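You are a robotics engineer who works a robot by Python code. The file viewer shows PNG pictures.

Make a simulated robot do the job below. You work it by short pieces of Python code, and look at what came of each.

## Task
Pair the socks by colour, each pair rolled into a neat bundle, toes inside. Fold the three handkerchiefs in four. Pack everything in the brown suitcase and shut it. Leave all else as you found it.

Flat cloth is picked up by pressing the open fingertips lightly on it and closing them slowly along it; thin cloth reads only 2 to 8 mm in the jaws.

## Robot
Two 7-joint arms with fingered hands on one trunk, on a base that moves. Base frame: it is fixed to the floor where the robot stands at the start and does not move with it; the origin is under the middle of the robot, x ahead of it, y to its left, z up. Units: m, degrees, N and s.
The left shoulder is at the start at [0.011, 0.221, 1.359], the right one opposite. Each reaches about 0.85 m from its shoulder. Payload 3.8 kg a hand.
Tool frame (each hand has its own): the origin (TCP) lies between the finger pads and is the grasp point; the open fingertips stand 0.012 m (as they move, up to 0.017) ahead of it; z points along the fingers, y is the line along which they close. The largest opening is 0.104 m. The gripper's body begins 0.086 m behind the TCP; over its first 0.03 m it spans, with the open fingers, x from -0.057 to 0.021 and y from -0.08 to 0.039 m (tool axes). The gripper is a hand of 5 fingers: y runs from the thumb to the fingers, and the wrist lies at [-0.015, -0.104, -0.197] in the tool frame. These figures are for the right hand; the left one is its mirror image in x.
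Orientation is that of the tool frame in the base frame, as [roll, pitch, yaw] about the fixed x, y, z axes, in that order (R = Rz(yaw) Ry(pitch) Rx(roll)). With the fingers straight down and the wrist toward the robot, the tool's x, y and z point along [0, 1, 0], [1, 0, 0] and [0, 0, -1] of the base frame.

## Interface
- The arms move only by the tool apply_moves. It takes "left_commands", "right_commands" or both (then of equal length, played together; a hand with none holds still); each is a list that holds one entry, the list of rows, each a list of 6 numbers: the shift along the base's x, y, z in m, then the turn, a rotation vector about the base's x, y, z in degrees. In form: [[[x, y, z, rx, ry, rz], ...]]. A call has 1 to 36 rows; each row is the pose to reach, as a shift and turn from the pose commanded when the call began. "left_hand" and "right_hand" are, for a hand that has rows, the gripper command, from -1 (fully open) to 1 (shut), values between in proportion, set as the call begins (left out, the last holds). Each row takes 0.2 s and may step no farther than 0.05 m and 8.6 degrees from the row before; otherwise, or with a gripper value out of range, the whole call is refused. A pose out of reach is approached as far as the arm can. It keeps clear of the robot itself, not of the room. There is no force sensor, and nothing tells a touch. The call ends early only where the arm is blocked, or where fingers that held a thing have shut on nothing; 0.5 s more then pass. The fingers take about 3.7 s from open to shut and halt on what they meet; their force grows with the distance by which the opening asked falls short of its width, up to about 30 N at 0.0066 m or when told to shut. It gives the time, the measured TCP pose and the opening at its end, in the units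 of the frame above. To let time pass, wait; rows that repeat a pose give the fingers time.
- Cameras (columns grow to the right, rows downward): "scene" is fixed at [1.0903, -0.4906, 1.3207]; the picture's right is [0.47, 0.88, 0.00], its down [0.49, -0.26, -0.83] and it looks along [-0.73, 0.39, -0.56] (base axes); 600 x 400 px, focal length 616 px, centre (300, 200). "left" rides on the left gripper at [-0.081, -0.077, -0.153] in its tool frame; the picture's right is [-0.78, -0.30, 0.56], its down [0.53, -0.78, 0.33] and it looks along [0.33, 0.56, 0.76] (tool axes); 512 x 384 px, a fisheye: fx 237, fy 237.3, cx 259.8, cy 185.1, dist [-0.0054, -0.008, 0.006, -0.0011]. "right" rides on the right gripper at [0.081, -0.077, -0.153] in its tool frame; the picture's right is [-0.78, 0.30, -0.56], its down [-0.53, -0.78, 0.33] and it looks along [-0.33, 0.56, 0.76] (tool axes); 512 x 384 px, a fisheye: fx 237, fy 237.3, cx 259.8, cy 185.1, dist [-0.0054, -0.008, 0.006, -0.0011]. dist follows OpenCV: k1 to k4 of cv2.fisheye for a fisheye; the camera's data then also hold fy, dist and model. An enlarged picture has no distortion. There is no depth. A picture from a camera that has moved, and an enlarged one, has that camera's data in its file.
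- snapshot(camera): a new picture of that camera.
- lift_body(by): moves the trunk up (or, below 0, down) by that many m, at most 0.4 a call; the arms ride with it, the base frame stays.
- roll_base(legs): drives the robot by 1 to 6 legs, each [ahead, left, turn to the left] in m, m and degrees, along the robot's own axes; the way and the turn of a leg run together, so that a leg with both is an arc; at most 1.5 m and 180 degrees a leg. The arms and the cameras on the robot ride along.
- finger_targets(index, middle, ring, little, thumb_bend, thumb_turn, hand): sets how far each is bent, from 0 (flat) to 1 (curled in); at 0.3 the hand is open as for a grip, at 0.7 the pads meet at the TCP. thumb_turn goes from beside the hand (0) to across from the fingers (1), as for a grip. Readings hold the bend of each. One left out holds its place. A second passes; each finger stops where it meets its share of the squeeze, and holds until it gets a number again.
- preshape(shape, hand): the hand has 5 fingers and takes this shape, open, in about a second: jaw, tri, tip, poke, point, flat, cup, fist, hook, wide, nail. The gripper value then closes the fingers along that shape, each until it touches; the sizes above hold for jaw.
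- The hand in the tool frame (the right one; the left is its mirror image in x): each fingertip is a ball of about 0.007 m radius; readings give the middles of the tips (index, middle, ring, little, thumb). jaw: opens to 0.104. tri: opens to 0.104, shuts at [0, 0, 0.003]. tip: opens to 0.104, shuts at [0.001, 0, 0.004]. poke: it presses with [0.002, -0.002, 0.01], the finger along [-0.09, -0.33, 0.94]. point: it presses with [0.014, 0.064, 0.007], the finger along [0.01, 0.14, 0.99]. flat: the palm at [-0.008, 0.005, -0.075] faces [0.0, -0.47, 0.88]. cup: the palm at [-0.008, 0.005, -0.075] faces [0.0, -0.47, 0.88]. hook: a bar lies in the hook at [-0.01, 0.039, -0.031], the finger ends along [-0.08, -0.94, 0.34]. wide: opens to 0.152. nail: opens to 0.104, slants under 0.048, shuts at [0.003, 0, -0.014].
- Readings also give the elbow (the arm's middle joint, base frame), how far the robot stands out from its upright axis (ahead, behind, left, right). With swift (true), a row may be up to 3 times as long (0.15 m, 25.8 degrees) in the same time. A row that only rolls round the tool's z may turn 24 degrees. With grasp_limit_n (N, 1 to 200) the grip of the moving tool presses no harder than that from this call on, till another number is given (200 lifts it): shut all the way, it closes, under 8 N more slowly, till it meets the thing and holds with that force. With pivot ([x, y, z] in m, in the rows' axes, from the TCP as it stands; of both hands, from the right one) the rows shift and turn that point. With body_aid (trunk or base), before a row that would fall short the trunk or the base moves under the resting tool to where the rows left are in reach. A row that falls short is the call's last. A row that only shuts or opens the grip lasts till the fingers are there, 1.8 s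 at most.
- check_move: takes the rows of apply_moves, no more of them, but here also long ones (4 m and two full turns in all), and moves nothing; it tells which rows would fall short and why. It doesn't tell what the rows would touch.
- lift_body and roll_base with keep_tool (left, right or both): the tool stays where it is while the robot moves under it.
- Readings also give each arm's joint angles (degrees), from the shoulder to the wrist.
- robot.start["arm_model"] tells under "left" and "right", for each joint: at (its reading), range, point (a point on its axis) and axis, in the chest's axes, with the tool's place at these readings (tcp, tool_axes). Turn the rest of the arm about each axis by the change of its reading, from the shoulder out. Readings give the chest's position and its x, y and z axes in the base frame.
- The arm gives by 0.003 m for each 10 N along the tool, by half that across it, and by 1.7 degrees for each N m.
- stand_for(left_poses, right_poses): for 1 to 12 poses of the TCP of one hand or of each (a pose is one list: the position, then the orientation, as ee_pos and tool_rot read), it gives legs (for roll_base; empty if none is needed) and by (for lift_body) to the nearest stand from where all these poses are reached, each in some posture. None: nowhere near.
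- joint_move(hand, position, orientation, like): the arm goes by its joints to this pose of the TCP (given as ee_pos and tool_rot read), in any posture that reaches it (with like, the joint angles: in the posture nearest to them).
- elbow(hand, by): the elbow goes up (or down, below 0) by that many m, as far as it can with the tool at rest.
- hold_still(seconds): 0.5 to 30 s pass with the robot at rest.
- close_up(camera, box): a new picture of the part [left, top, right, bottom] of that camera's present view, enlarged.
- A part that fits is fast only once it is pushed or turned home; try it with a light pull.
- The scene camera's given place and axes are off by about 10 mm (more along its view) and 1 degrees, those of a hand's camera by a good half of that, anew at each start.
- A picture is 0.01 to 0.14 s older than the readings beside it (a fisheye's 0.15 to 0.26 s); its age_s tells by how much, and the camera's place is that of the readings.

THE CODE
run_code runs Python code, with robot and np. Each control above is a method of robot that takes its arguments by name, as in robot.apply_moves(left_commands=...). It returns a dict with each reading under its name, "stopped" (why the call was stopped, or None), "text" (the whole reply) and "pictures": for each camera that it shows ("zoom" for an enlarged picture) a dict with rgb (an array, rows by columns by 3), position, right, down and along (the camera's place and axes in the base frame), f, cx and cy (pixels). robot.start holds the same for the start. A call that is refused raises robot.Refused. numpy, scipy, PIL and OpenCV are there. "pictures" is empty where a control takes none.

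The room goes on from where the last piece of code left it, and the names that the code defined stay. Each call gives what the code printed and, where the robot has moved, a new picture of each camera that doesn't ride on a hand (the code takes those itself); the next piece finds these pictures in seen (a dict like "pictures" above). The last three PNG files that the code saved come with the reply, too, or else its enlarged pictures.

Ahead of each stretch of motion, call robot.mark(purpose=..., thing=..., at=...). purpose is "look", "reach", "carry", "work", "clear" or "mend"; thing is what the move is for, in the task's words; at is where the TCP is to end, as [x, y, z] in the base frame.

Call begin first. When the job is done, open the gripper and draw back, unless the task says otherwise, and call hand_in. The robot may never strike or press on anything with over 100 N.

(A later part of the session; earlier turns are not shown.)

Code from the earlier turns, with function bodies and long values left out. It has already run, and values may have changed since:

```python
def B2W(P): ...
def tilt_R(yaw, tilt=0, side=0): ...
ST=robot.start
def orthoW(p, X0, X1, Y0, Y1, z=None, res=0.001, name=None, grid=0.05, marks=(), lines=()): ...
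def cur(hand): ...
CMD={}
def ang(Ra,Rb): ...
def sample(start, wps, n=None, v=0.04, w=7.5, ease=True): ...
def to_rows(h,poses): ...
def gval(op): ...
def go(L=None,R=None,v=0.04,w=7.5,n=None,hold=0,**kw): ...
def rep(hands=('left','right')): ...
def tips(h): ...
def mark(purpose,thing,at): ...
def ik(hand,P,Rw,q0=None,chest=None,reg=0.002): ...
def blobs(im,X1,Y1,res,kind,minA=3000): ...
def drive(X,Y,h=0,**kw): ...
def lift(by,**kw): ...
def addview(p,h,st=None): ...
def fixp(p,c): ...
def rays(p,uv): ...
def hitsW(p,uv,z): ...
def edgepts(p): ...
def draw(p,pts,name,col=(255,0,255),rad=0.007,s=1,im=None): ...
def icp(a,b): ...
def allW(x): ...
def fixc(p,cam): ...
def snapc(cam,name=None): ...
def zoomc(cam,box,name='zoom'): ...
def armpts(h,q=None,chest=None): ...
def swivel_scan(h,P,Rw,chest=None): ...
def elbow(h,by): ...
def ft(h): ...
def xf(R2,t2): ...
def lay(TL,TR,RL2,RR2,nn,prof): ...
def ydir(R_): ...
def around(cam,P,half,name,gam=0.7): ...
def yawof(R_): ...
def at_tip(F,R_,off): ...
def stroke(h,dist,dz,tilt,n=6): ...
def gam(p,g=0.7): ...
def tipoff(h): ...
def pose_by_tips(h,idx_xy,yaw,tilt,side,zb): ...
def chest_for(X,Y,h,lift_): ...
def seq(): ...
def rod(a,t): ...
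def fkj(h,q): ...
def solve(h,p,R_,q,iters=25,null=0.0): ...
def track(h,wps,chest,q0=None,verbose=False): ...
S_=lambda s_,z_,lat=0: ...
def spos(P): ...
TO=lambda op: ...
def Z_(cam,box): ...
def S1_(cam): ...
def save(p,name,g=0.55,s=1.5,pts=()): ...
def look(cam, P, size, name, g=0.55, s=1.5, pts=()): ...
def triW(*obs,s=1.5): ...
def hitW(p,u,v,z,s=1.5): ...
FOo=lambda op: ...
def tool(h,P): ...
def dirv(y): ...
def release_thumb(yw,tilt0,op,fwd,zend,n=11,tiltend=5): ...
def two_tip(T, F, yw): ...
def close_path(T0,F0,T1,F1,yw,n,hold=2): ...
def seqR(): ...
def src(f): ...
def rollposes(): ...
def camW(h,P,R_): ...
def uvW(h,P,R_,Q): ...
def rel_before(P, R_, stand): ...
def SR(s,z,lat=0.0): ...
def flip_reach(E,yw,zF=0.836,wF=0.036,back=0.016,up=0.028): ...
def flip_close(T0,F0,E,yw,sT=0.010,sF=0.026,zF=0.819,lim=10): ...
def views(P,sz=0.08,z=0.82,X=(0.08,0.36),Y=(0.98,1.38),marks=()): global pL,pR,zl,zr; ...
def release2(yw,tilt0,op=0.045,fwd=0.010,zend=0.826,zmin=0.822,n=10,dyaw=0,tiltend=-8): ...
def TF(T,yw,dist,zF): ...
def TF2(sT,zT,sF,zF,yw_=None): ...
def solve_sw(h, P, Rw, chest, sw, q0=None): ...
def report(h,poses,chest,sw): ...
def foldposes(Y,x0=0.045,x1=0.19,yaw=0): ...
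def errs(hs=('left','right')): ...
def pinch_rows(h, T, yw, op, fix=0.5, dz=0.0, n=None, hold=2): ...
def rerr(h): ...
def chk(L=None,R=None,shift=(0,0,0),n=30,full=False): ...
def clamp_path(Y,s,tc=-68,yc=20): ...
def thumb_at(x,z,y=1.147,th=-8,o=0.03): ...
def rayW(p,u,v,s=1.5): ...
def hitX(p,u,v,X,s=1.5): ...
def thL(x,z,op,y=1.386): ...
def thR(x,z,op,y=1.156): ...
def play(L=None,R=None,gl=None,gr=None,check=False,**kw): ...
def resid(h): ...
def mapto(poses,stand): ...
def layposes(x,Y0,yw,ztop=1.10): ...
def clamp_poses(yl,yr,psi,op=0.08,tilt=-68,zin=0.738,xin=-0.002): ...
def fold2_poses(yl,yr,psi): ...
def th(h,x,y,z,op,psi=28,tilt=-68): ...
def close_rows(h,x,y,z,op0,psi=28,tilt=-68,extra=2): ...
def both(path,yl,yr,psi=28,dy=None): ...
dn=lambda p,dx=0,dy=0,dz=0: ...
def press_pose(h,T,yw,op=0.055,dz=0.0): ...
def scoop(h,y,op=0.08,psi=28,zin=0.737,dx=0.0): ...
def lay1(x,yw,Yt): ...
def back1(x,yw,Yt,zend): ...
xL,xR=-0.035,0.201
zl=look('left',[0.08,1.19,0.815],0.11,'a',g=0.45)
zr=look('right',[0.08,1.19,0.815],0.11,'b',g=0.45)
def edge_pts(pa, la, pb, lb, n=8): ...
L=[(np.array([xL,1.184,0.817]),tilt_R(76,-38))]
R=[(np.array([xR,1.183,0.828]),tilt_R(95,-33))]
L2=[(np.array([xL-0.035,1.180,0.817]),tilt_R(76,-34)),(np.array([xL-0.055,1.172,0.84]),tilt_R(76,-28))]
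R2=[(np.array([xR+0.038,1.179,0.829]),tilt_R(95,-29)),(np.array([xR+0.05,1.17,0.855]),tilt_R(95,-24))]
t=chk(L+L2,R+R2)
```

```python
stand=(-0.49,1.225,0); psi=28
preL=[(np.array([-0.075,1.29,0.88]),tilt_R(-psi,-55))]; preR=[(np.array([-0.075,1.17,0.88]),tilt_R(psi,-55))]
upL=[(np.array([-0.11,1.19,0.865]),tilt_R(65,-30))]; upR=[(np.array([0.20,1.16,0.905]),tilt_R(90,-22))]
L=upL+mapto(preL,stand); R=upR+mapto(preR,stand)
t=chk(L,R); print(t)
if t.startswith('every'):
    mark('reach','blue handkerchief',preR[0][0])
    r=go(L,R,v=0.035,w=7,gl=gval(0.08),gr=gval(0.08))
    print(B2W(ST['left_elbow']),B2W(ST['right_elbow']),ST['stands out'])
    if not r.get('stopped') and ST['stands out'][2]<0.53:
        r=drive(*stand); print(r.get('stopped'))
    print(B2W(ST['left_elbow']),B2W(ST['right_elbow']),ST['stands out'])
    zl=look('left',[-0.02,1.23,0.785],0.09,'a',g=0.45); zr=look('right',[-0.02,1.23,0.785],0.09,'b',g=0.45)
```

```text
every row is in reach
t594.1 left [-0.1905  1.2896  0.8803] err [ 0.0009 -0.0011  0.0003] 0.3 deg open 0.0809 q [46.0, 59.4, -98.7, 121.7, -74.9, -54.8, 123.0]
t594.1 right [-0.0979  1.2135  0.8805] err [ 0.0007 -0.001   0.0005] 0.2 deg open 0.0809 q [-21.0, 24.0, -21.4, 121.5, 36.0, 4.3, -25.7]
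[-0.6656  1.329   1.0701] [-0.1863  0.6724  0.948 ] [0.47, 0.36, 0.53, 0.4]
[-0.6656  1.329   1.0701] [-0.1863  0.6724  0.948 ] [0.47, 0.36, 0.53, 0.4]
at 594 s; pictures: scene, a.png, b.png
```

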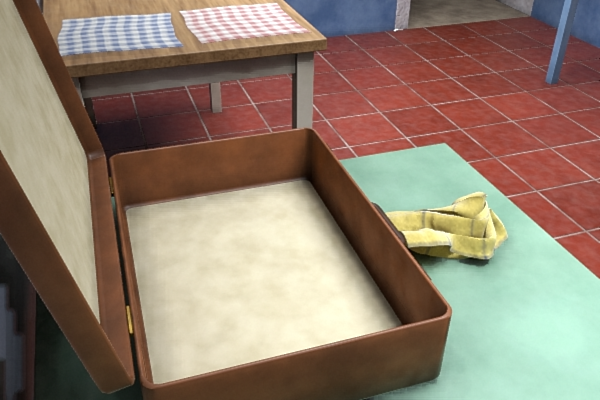

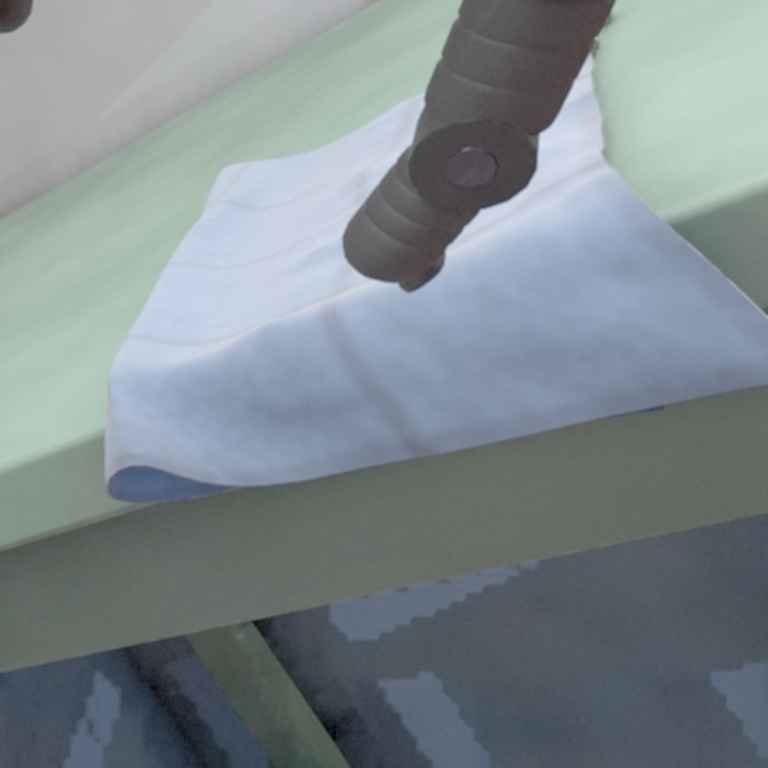

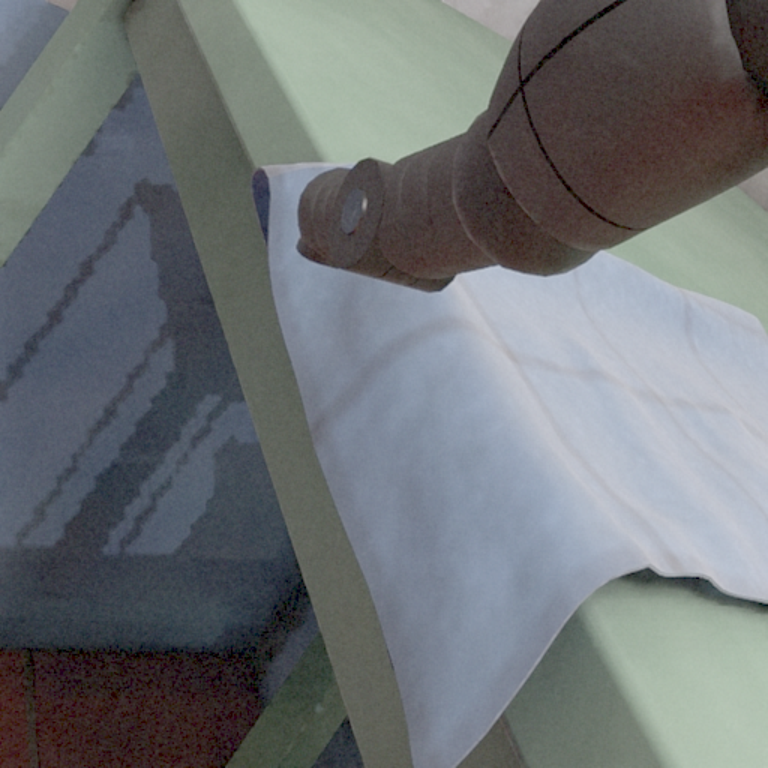

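```python
print('bottom corner',hitX(zl,662,408,-0.024),hitX(zl,662,408,-0.018))
r=drive(-0.49,1.205,0); print(r.get('stopped'))
print(B2W(ST['left_elbow']),B2W(ST['right_elbow']),ST['stands out'])
zl=look('left',[-0.02,1.23,0.785],0.11,'a',g=0.45); zr=look('right',[-0.02,1.23,0.785],0.11,'b',g=0.45)
```

```text
bottom corner [-0.024   1.1798  0.7554] [-0.018   1.1804  0.7523]
base [-0.4925  1.2021  2.    ]
t596.8 left [-0.0802  1.2792  0.8805] err [0. 0. 0.] 0.0 deg open 0.0809 q [46.0, 59.3, -98.7, 121.8, -74.7, -54.9, 122.8]
t596.8 right [-0.0765  1.1593  0.8807] err [0. 0. 0.] 0.0 deg open 0.0809 q [-21.0, 24.0, -21.5, 121.4, 36.2, 4.5, -25.5]
None
[-0.3617  1.664   1.0689] [-0.5432  0.8703  0.9479] [0.47, 0.37, 0.52, 0.4]
at 597 s; pictures: scene, a.png, b.png
```

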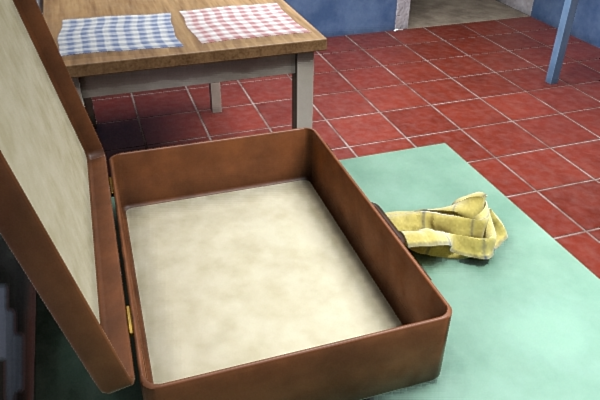

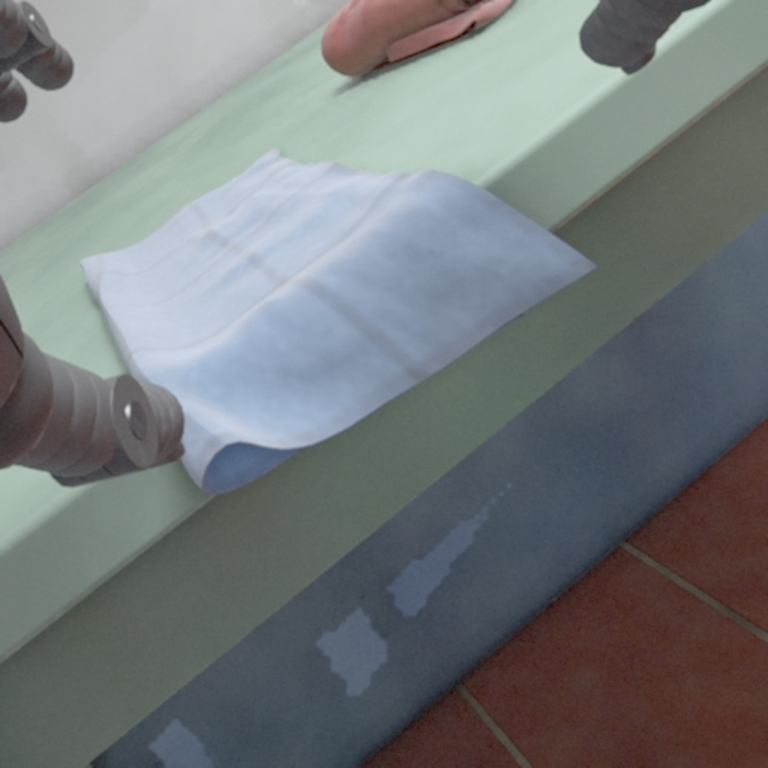

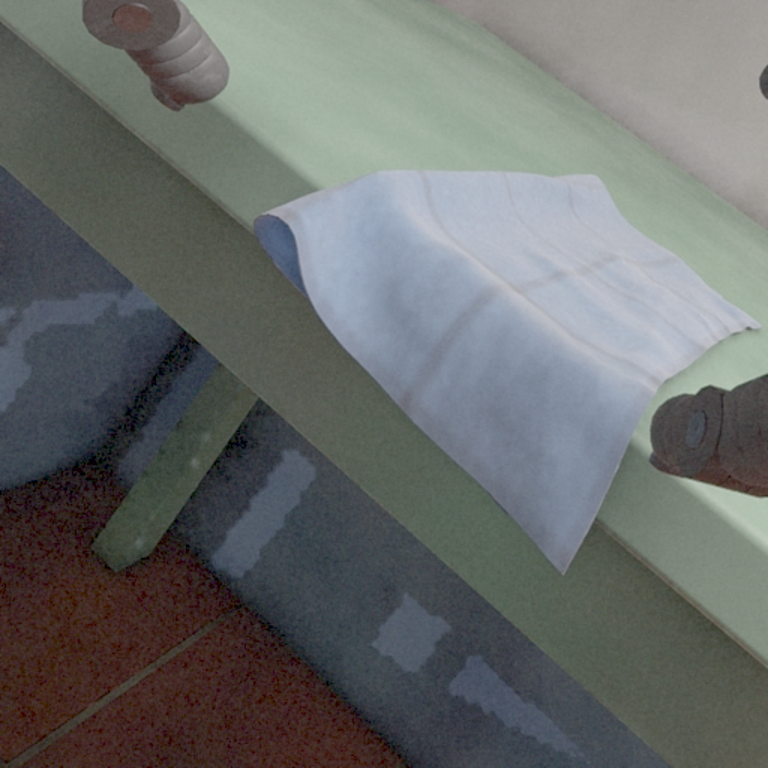

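```python
for nm,a,b in [('top corner',(597,266),(563,575)),('top mid',(428,378),(405,413)),('fold',(205,485),(256,226))]:
    print(nm,triW((zl,*a),(zr,*b)))
print('bottom corner',[hitX(zl,523,316,x) for x in (-0.018,-0.024,-0.03)])
```

```text
top corner (array([-0.0393,  1.1512,  0.7627]), array([0.0005, 0.0005]))
top mid (array([-0.0414,  1.2187,  0.7697]), array([0.0009, 0.0009]))
fold (array([-0.0467,  1.293 ,  0.7881]), array([0.0005, 0.0005]))
bottom corner [array([-0.018 ,  1.1714,  0.7512]), array([-0.024 ,  1.1741,  0.7549]), array([-0.03  ,  1.1768,  0.7586])]
at 597 s; pictures: none, as the robot has not moved
```

```python
yl,yr=1.276,1.197
aL,sL=scoop('left',yl,0.08,28,zin=0.740); aR,sR=scoop('right',yr,0.08,28,zin=0.735)
sR=[dn(p,0,0,-0.001) for p in sR]
t=chk(aL+sL,aR+sR,n=36); print(t)
if t.startswith('every'):
    mark('reach','blue handkerchief',sR[-1][0])
    r=go(aL,aR,v=0.02,w=5)
    zl=look('left',[-0.02,1.21,0.775],0.08,'c',g=0.45)
    if max(resid('left')[0],resid('right')[0])<0.004:
        r=go(sL,sR,v=0.008,w=5)
    zl=look('left',[-0.03,1.21,0.79],0.07,'a',g=0.45); zr=look('right',[-0.03,1.26,0.79],0.07,'b',g=0.45); print(ST['stands out'])
```

```text
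every row is in reach
t599.3 left [0.0115 1.2698 0.7855] err [ 0.0001  0.0009 -0.0001] 0.1 deg open 0.0809 q [44.4, 34.4, -100.2, 75.0, -96.8, -65.2, 155.2]
t599.3 right [0.011  1.205  0.7811] err [-0.0004  0.0009  0.0005] 0.2 deg open 0.0809 q [7.7, 15.6, -40.4, 73.1, 27.9, 40.0, -12.2]
t602.5 left [-0.0264  1.2689  0.8333] err [ 0.0002  0.     -0.0003] 0.0 deg open 0.0809 q [44.0, 44.1, -98.8, 93.7, -94.4, -63.4, 145.0]
t602.5 right [-0.0265  1.2037  0.8322] err [ 0.     -0.0004 -0.0004] 0.2 deg open 0.0809 q [-3.0, 19.2, -35.7, 92.8, 29.4, 31.2, -18.4]
[0.51, 0.37, 0.48, 0.38]
at 603 s; pictures: scene, c.png, a.png, b.png
```

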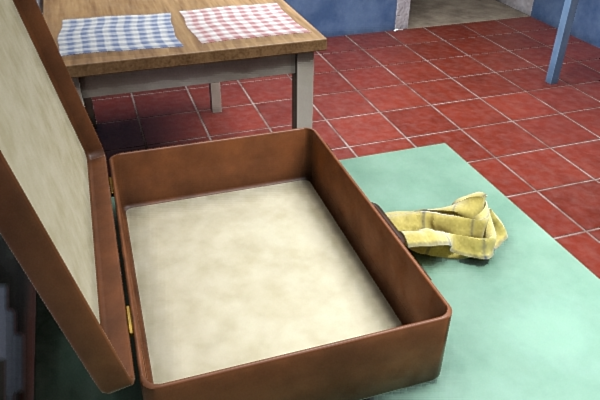

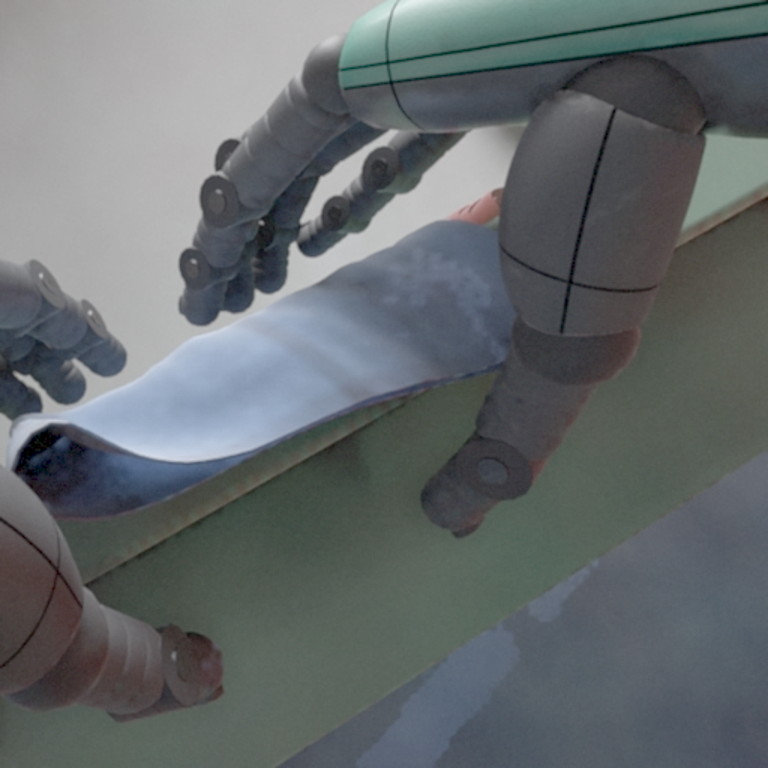

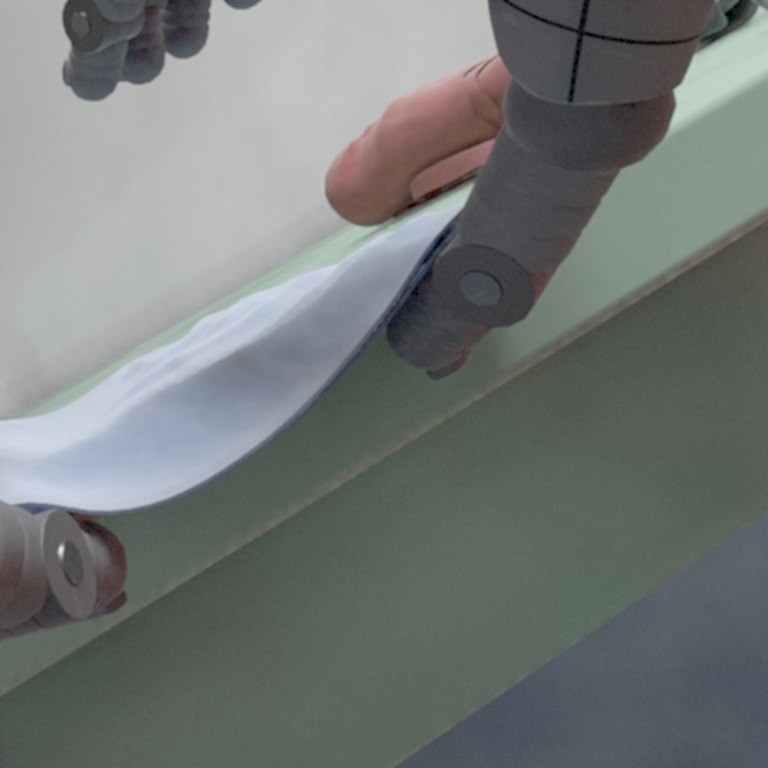

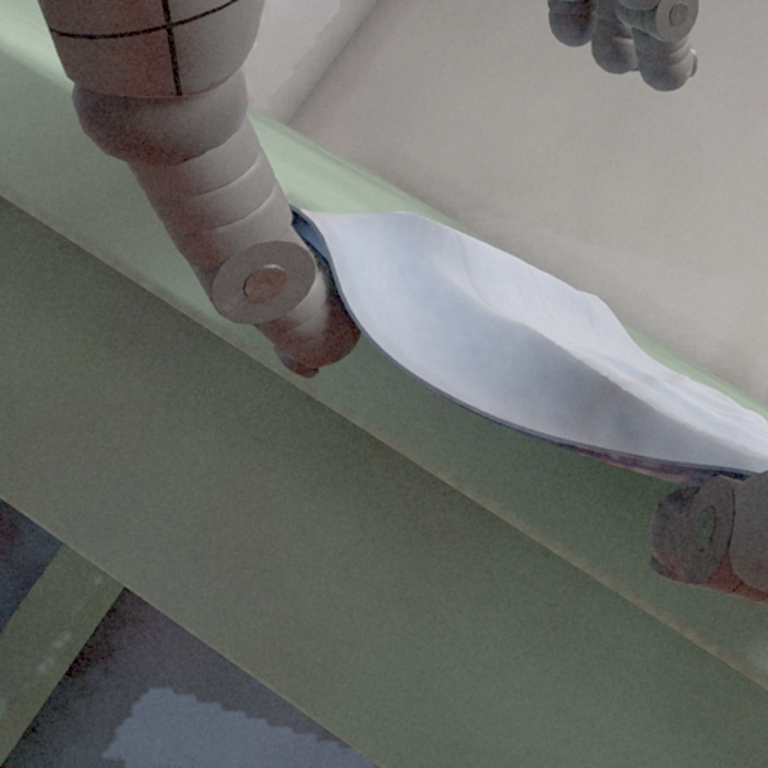

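```python
r=play(close_rows('left',-0.037,yl,0.789,0.08,28,extra=1),close_rows('right',-0.037,yr,0.787,0.08,28,extra=1),gl=1,gr=1,grasp_limit_n=12)
ft('left'); ft('right')
zl=look('left',[-0.03,1.21,0.79],0.06,'a',g=0.45); zr=look('right',[-0.03,1.26,0.79],0.06,'b',g=0.45)
```

```text
t606.6 left [-0.036   1.2756  0.7973] err [ 0.0008 -0.0003 -0.0002] 0.1 deg open 0.0 q [41.2, 41.0, -99.9, 86.2, -97.7, -66.9, 149.3]
t606.6 right [-0.0378  1.1977  0.7985] err [-0.001   0.0006  0.003 ] 0.5 deg open 0.0 q [-2.2, 19.3, -37.8, 85.7, 27.6, 38.1, -16.0]
left tips [[-0.0075, 0.0018, 0.0043], [0.0103, 0.0025, 0.005], [0.0265, -0.0005, 0.0015], [0.0433, 0.0436, -0.0114], [-0.0009, -0.0098, 0.0037]] [0.7, 0.71, 0.72, 0.44, 0.7, 1.0] z [0.7974 0.7978 0.7963 0.842  0.7868]
right tips [[0.0071, 0.0003, 0.0033], [-0.0108, 0.0002, 0.005], [-0.0279, 0.0023, 0.0005], [-0.0431, 0.0426, -0.0127], [0.0012, -0.0114, 0.0048]] [0.7, 0.71, 0.71, 0.44, 0.69, 1.0] z [0.7975 0.7969 0.8006 0.8431 0.7861]
at 607 s; pictures: scene, a.png, b.png
```

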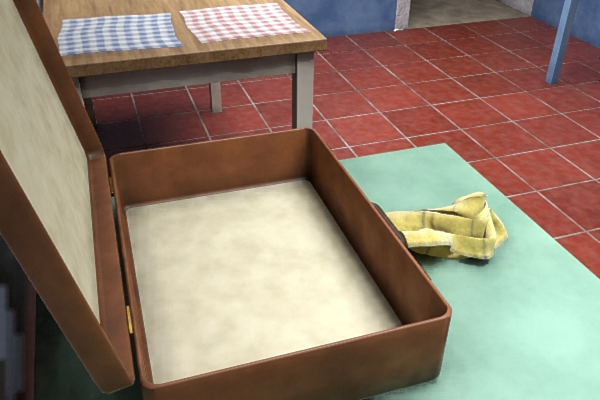

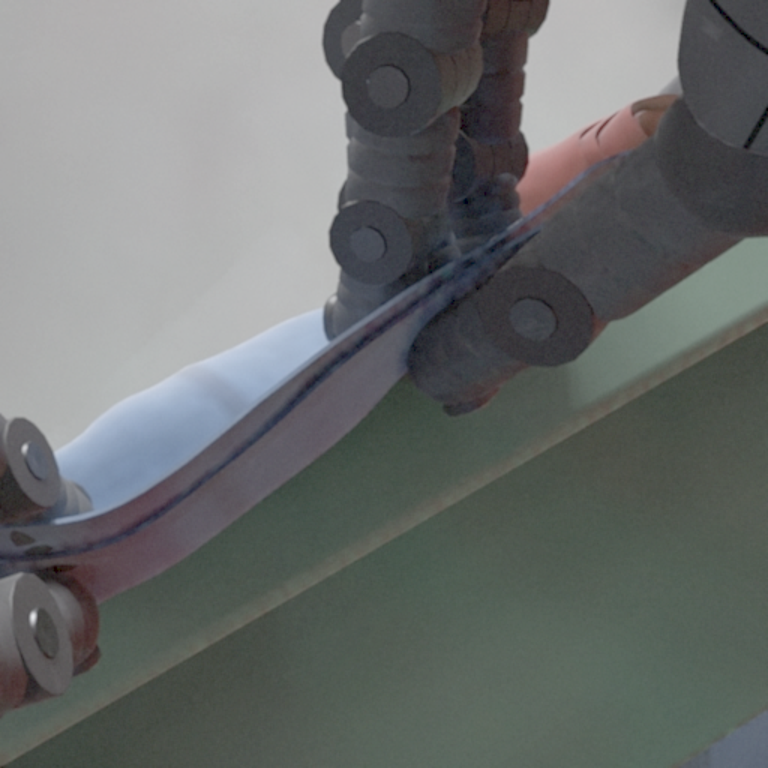

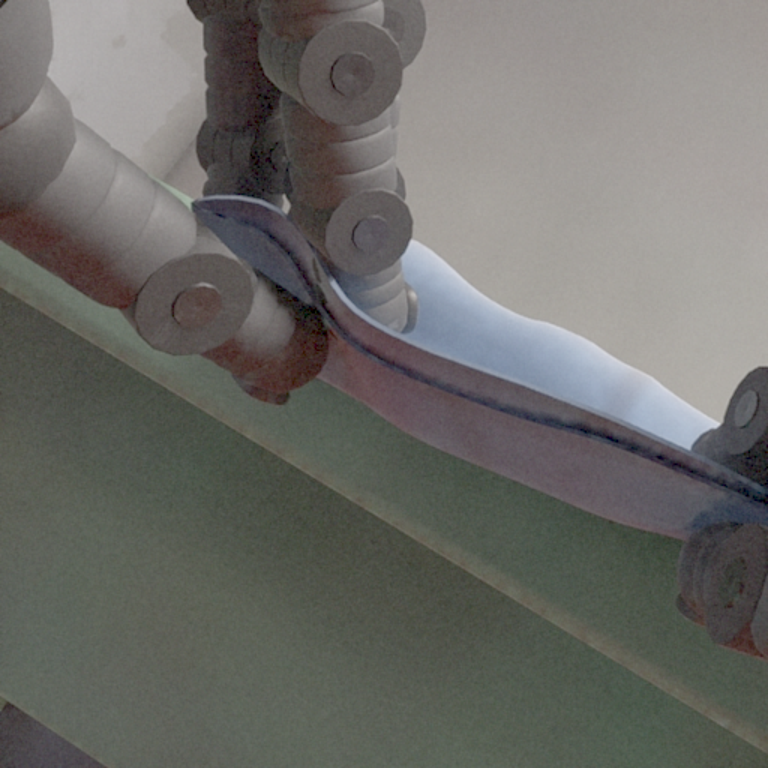

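```python
up=[(-0.035,0.83,-60),(-0.015,0.95,-45),(-0.015,1.07,-33),(-0.04,1.085,-28)]
lay2=[(-0.052,1.055,-30),(-0.046,1.022,-32),(0.03,1.015,-32),(0.08,0.988,-30),(0.103,0.955,-28),(0.10,0.925,-28)]
L,R=both(up+lay2,yl+0.001,yr-0.001); t=chk(L,R,n=36); print(t)
if t.startswith('every'):
    L,R=both(up,yl+0.001,yr-0.001)
    mark('work','blue handkerchief',R[-1][0])
    r=go(L,R,v=0.025,w=5)
    print(B2W(ST['left_elbow']),ST['stands out'])
    zl=look('left',[-0.02,1.23,0.88],0.12,'a',g=0.45); zr=look('right',[-0.02,1.23,0.88],0.12,'b',g=0.45)
```

```text
every row is in reach
t610.0 left [-0.0403  1.2742  1.085 ] err [-0.0003 -0.0028  0.    ] 0.6 deg open 0.0 q [98.5, 64.7, -92.5, 139.2, 34.5, -49.0, 68.0]
t610.0 right [-0.0411  1.1967  1.0847] err [-0.0011  0.0007 -0.0003] 0.3 deg open 0.0 q [24.6, 6.3, -24.9, 138.0, 9.7, -87.4, 10.1]
[-0.3229  1.6803  1.2122] [0.52, 0.37, 0.53, 0.35]
at 610 s; pictures: scene, a.png, b.png
```

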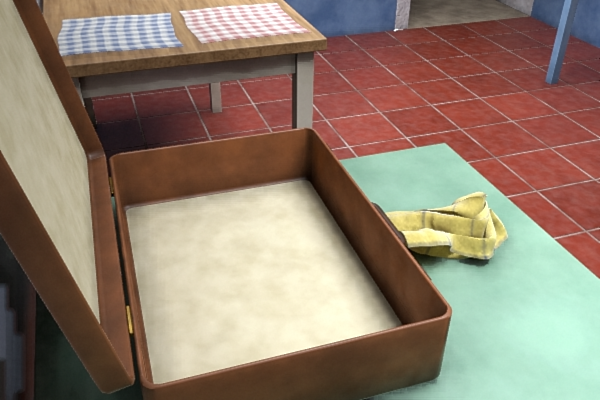

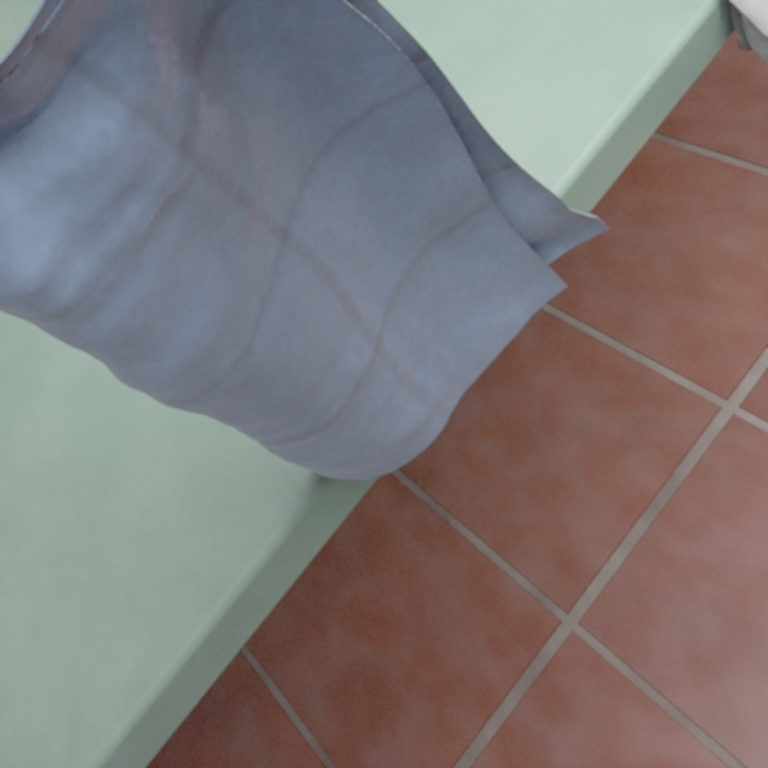

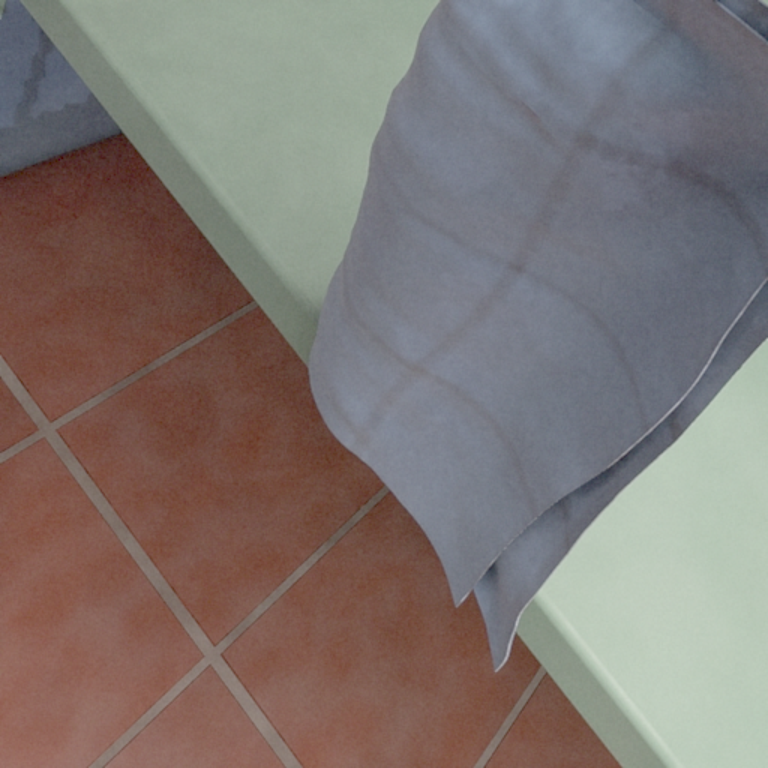

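```python
zl=look('left',[-0.02,1.23,0.88],0.12,'a',g=0.45); zr=look('right',[-0.02,1.23,0.88],0.12,'b',g=0.45)
for nm,a,b in [('inner corner',(567,286),(458,607)),('outer corner',(608,228),(499,671)),('bottom mid',(443,418),(361,449)),('q3',(380,339),(418,371)),('c',(284,236),(518,269)),('fold corner',(345,479),(310,365))]:
    print(nm,triW((zl,*a),(zr,*b)))
```

```text
inner corner (array([-0.046 ,  1.1507,  0.8162]), array([0.0004, 0.0004]))
outer corner (array([-0.0525,  1.1271,  0.8308]), array([0.0011, 0.0011]))
bottom mid (array([-0.0313,  1.2202,  0.7951]), array([0.0012, 0.0012]))
q3 (array([-0.0439,  1.2237,  0.8868]), array([0., 0.]))
c (array([-0.0344,  1.2243,  0.948 ]), array([0.0002, 0.0002]))
fold corner (array([-0.0088,  1.2661,  0.765 ]), array([0.0033, 0.0033]))
at 612 s; pictures: a.png, b.png
```

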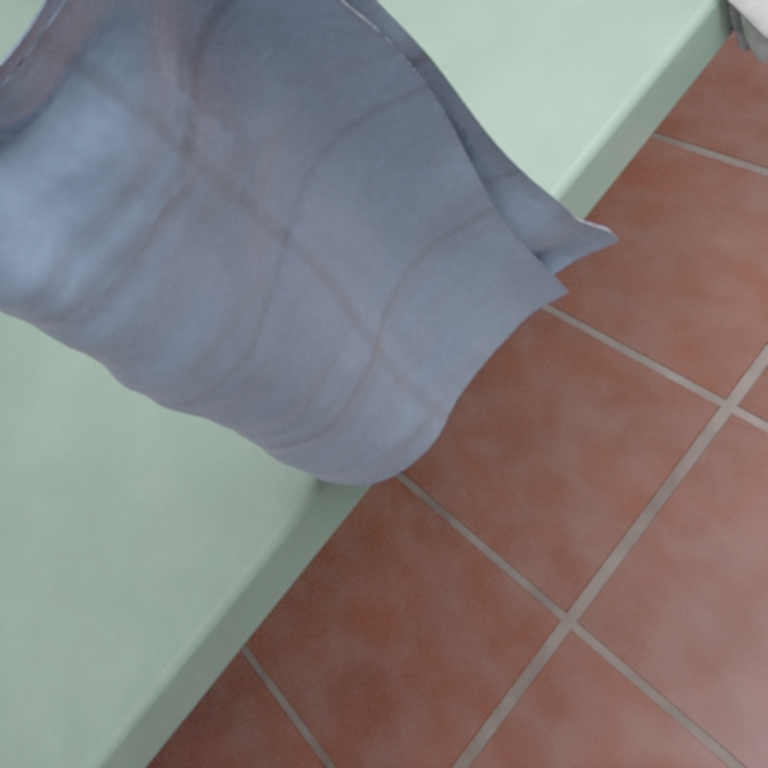

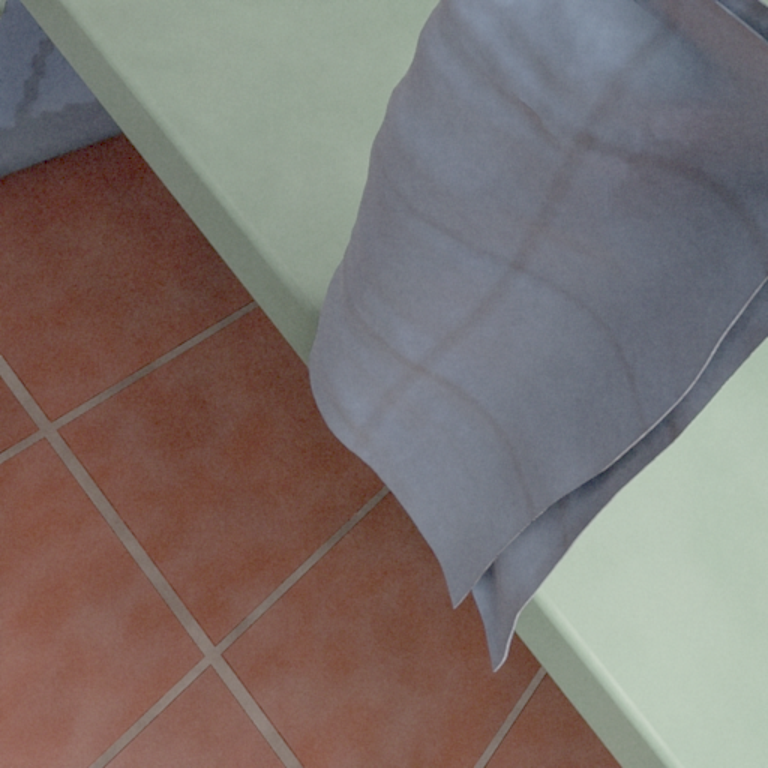

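```python
lay2=[(-0.062,1.072,-26),(-0.060,1.035,-28),(-0.04,1.028,-30),(0.03,1.021,-32),(0.08,0.994,-30),(0.106,0.958,-28),(0.104,0.927,-28)]
L,R=both(lay2,yl+0.001,yr-0.001); L=[dn(p,0,0,0.002) for p in L]; R=[dn(p,0,0,-0.002) for p in R]
t=chk(L,R,n=36); print(t)
if t.startswith('every'):
    r=go(L,R,v=0.015,w=5)
    pL=S1_('left'); pR=S1_('right')
    save(pL,'c',0.5,1.5)
    orthoW(gam(pL,0.5),-0.08,0.2,1.08,1.36,z=0.806,res=0.0005,name='a',grid=0.025)
    orthoW(gam(pR,0.5),-0.08,0.2,1.08,1.36,z=0.806,res=0.0005,name='b',grid=0.025)
```

```text
every row is in reach
t616.9 left [0.1043 1.2737 0.9301] err [ 0.0003 -0.0033  0.0011] 0.6 deg open 0.0 q [80.0, 45.6, -96.3, 100.5, 12.3, -27.3, 73.5]
t616.9 right [0.1034 1.1974 0.9254] err [-0.0006  0.0014  0.0004] 0.1 deg open 0.0 q [26.9, 13.3, -27.9, 100.4, 16.4, -48.4, 7.1]
at 617 s; pictures: scene, c.png, a.png, b.png
```

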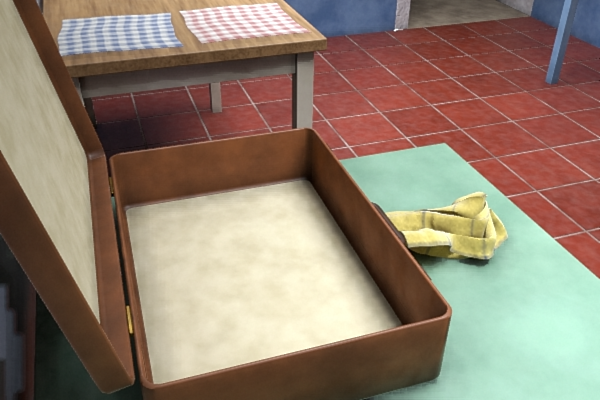

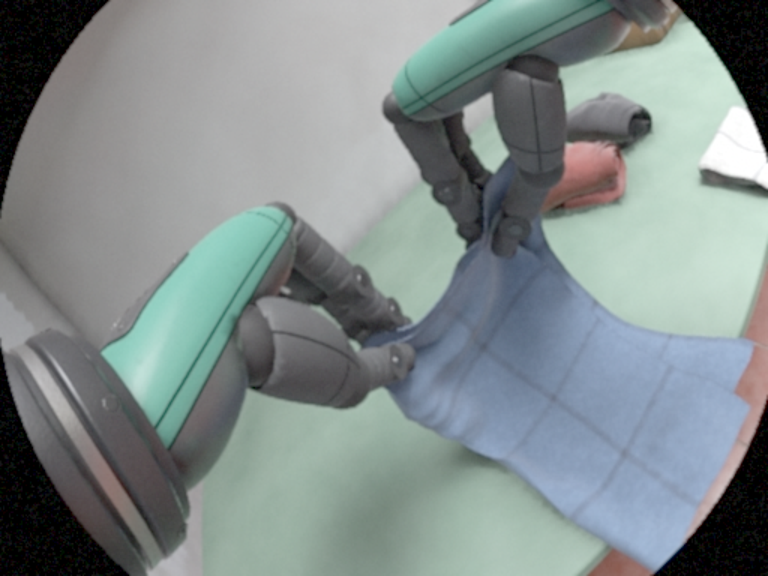

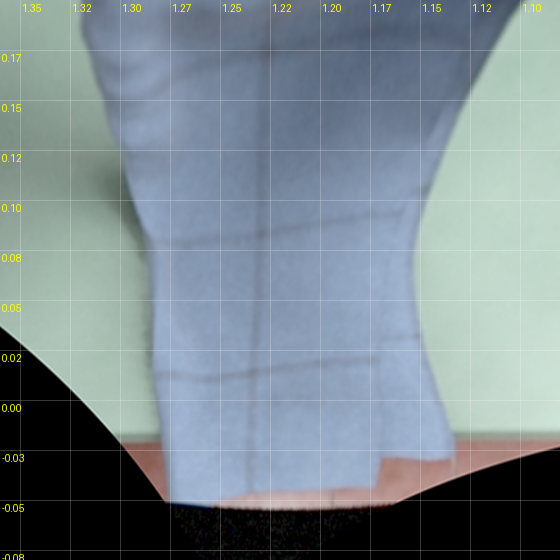

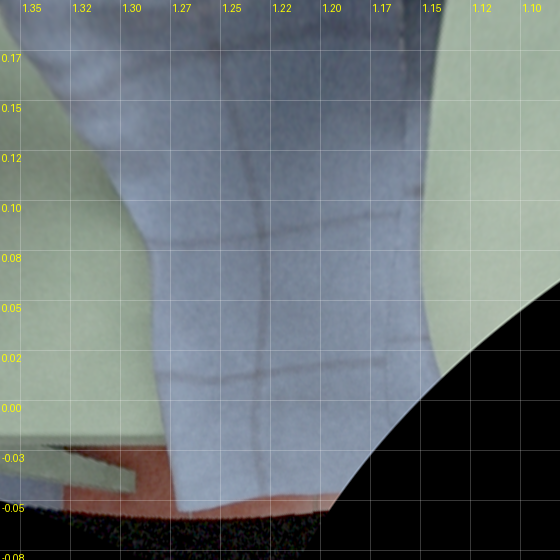

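```python
yl,yr=1.266,1.185
L,R=both([(0.06,0.918,-34),(0.012,0.885,-43),(-0.018,0.838,-50)],yl,yr)
L=[dn(p,-0.004,0,0.002) for p in L]; R=[dn(p,0.004,0,-0.003) for p in R]
t=chk(L,R); print(t)
mark('work','blue handkerchief',R[-1][0])
r=go(L,R,v=0.015,w=5)
zl=look('left',[-0.02,1.20,0.805],0.09,'a',g=0.45); zr=look('right',[-0.02,1.23,0.805],0.09,'b',g=0.45)
```

```text
every row is in reach
t620.0 left [-0.0215  1.2642  0.8407] err [ 0.0005 -0.0018  0.0007] 0.3 deg open 0.0 q [35.3, 50.6, -79.9, 108.4, -72.9, -37.8, 121.9]
t620.0 right [-0.0141  1.1852  0.8349] err [-0.0001  0.0002 -0.0001] 0.4 deg open 0.0 q [-8.7, 14.2, -23.4, 106.9, 1.0, -2.0, 6.3]
at 620 s; pictures: scene, a.png, b.png
```

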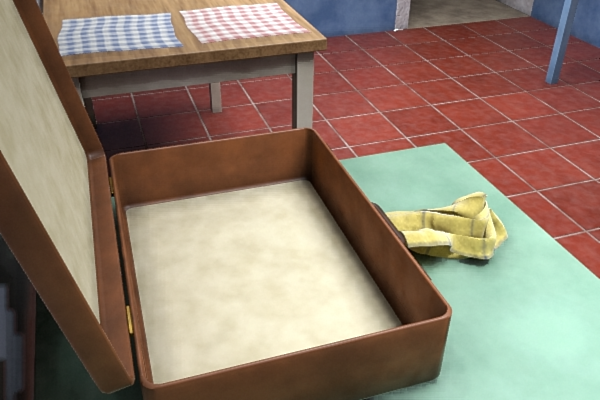

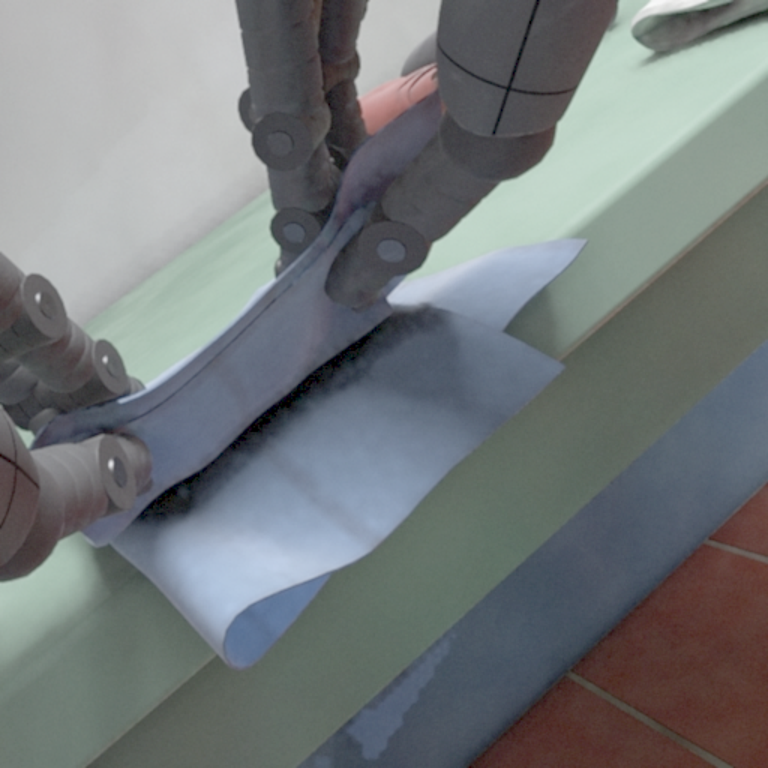

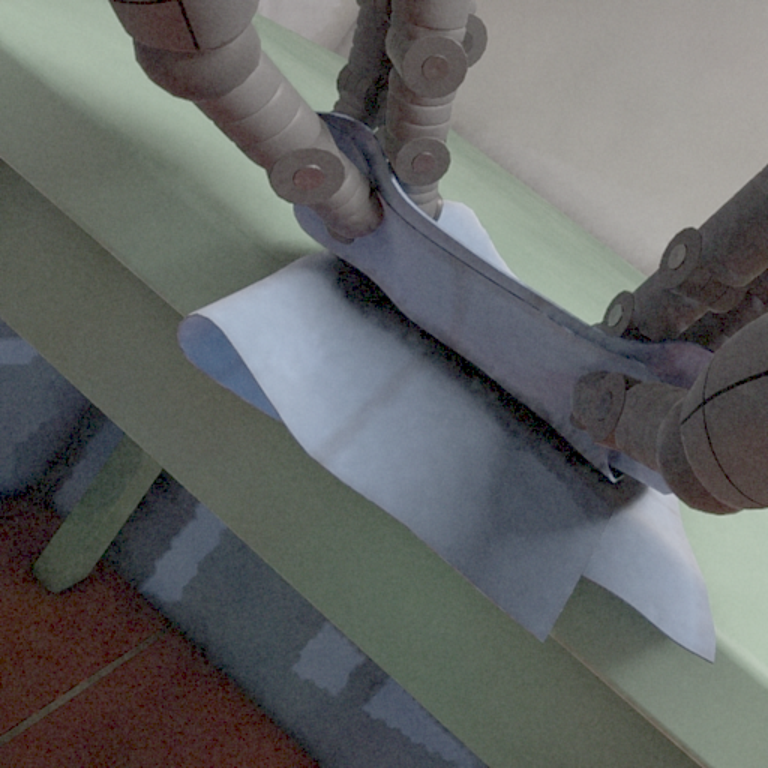

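```python
for nm,a,b in [('inner corner',(565,368),(543,641)),('outer corner',(588,240),(714,662)),('mid',(368,550),(315,460)),('fold',(226,650),(180,330)),('held mid',(205,362),(470,272))]:
    print(nm,triW((zl,*a),(zr,*b)))
```

```text
inner corner (array([-0.0394,  1.1609,  0.7791]), array([0.0005, 0.0005]))
outer corner (array([-0.026 ,  1.124 ,  0.7955]), array([0.0005, 0.0005]))
mid (array([-0.0392,  1.2314,  0.7761]), array([0.0002, 0.0002]))
fold (array([-0.0513,  1.2735,  0.7867]), array([0.0004, 0.0004]))
held mid (array([-0.0188,  1.2329,  0.8328]), array([0., 0.]))
at 620 s; pictures: none, as the robot has not moved
```

```python
def pair(x,y,zr,zl,t=-45,d=0.081): return (np.array([x-0.008,y+d,zl]),tilt_R(-28,t)),(np.array([x,y,zr]),tilt_R(28,t))
w=[pair(0.007,1.185,0.832,0.842),pair(0.007,1.185,0.8185,0.838)]
w2=[pair(0.007,1.160,0.8185,0.838)]
t=chk([a for a,b in w+w2],[b for a,b in w+w2]); print(t)
mark('mend','blue handkerchief',w2[-1][1][0])
r=go([a for a,b in w],[b for a,b in w],v=0.008); errs(['right'])
zl=look('left',[-0.01,1.17,0.805],0.06,'a',g=0.45)
```

```text
every row is in reach
t621.4 left [-0.0004  1.2635  0.839 ] err [ 0.0006 -0.0025  0.001 ] 0.5 deg open 0.0 q [40.1, 49.5, -80.6, 107.1, -60.9, -33.7, 114.7]
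t621.4 right [0.0065 1.186  0.8193] err [-0.0005  0.001   0.0008] 0.2 deg open 0.0 q [-3.3, 14.9, -24.9, 103.3, 2.6, -7.7, 7.4]
right z cmd 0.8185 meas 0.8193 tips z [0.818  0.8155 0.8173 0.8444 0.808 ] tool [[0.0062, 0.0021, 0.0039], [-0.011, -0.003, 0.0024], [0.0028, -0.0118, 0.0042]]
at 621 s; pictures: scene, a.png
```

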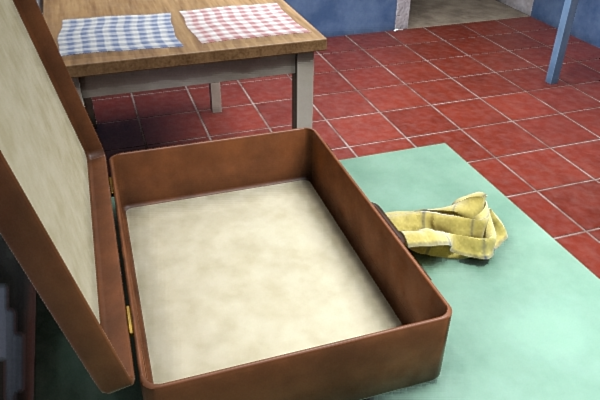

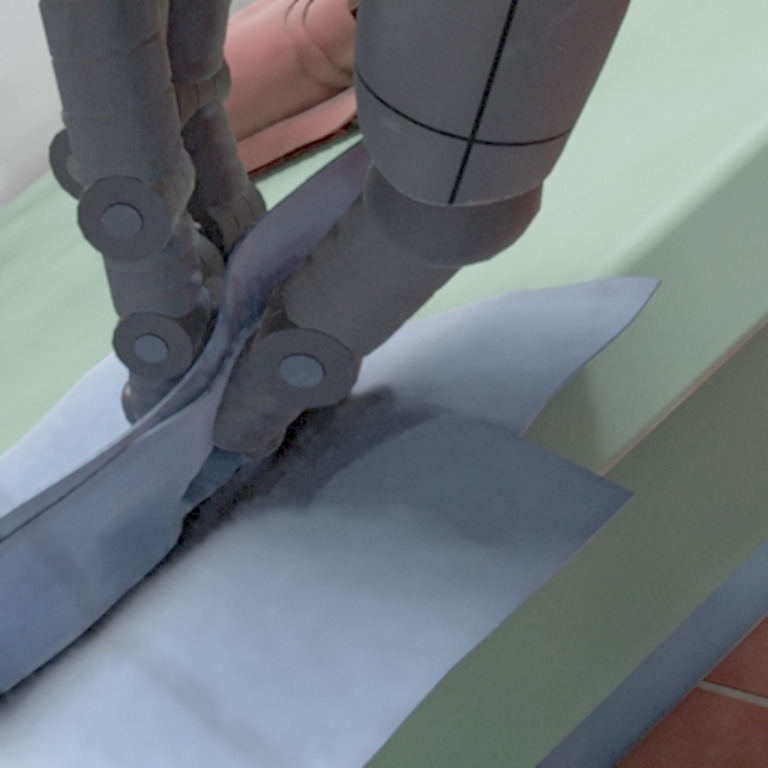

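```python
w2=[pair(0.005,1.184,0.8155,0.838),pair(0.005,1.168,0.8155,0.838)]
r=go([a for a,b in w2],[b for a,b in w2],v=0.005); errs(['right'])
zl=look('left',[-0.02,1.18,0.805],0.09,'a',g=0.45); zr=look('right',[-0.02,1.21,0.805],0.09,'b',g=0.45)
```

```text
t622.8 left [-0.0022  1.2464  0.8382] err [ 0.0008 -0.0026  0.0002] 0.5 deg open 0.0 q [40.0, 47.1, -80.8, 106.8, -58.9, -34.9, 111.5]
t622.8 right [0.0046 1.1693 0.8167] err [-0.0004  0.0013  0.0012] 0.1 deg open 0.0 q [-3.9, 17.9, -24.4, 103.9, 4.0, -6.4, 8.4]
right z cmd 0.8155 meas 0.8167 tips z [0.8154 0.8129 0.8147 0.8419 0.8054] tool [[0.0062, 0.0021, 0.0039], [-0.011, -0.003, 0.0024], [0.0028, -0.0118, 0.0042]]
at 623 s; pictures: scene, a.png, b.png
```

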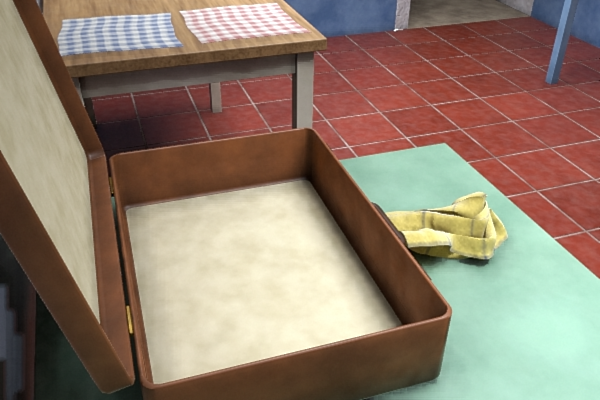

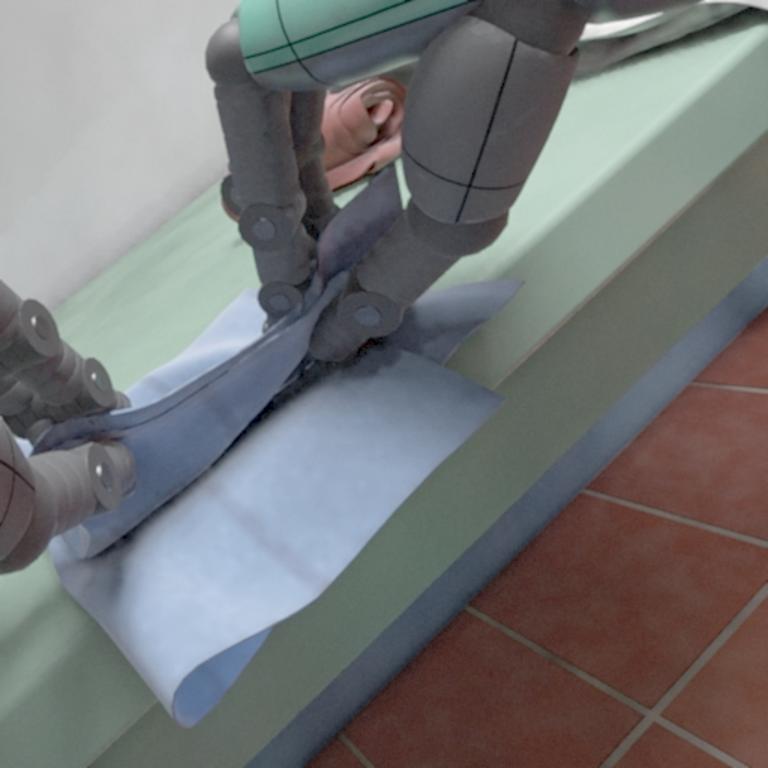

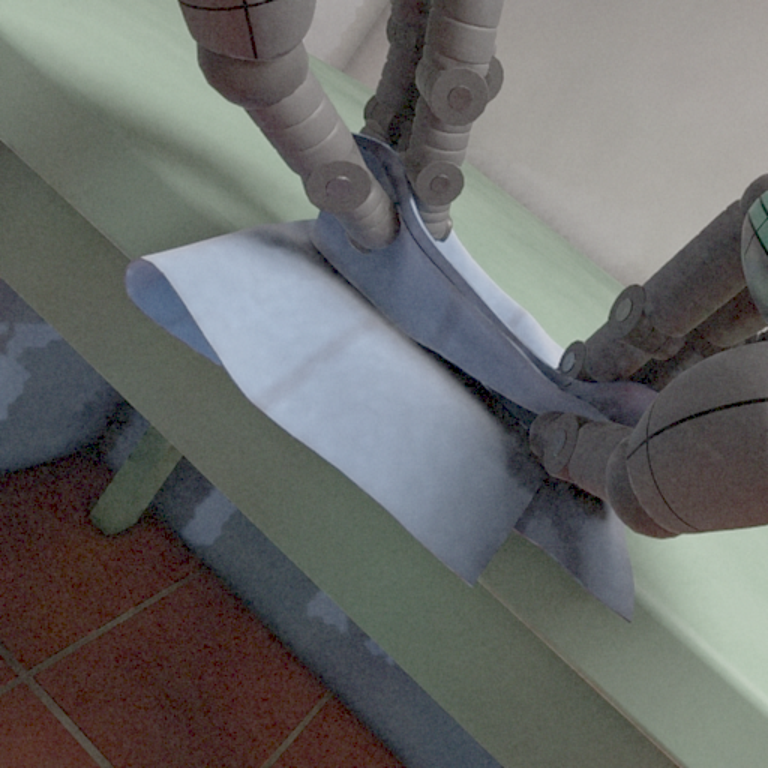

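```python
for nm,a,b in [('inner corner',(505,400),(473,587)),('outer corner',(524,282),(631,622)),('mid',(315,596),(254,402)),('fold',(174,705),(127,272))]:
    print(nm,triW((zl,*a),(zr,*b)))
z1=look('left',[0.0,1.17,0.805],0.03,'a',g=0.4); z2=look('right',[0.0,1.17,0.805],0.03,'b',g=0.4)
```

```text
inner corner (array([-0.0424,  1.1603,  0.7835]), array([0.0002, 0.0002]))
outer corner (array([-0.026 ,  1.124 ,  0.7947]), array([0.0004, 0.0004]))
mid (array([-0.0444,  1.2309,  0.7813]), array([0.0002, 0.0002]))
fold (array([-0.0546,  1.271 ,  0.792 ]), array([0.0009, 0.0009]))
at 623 s; pictures: a.png, b.png
```

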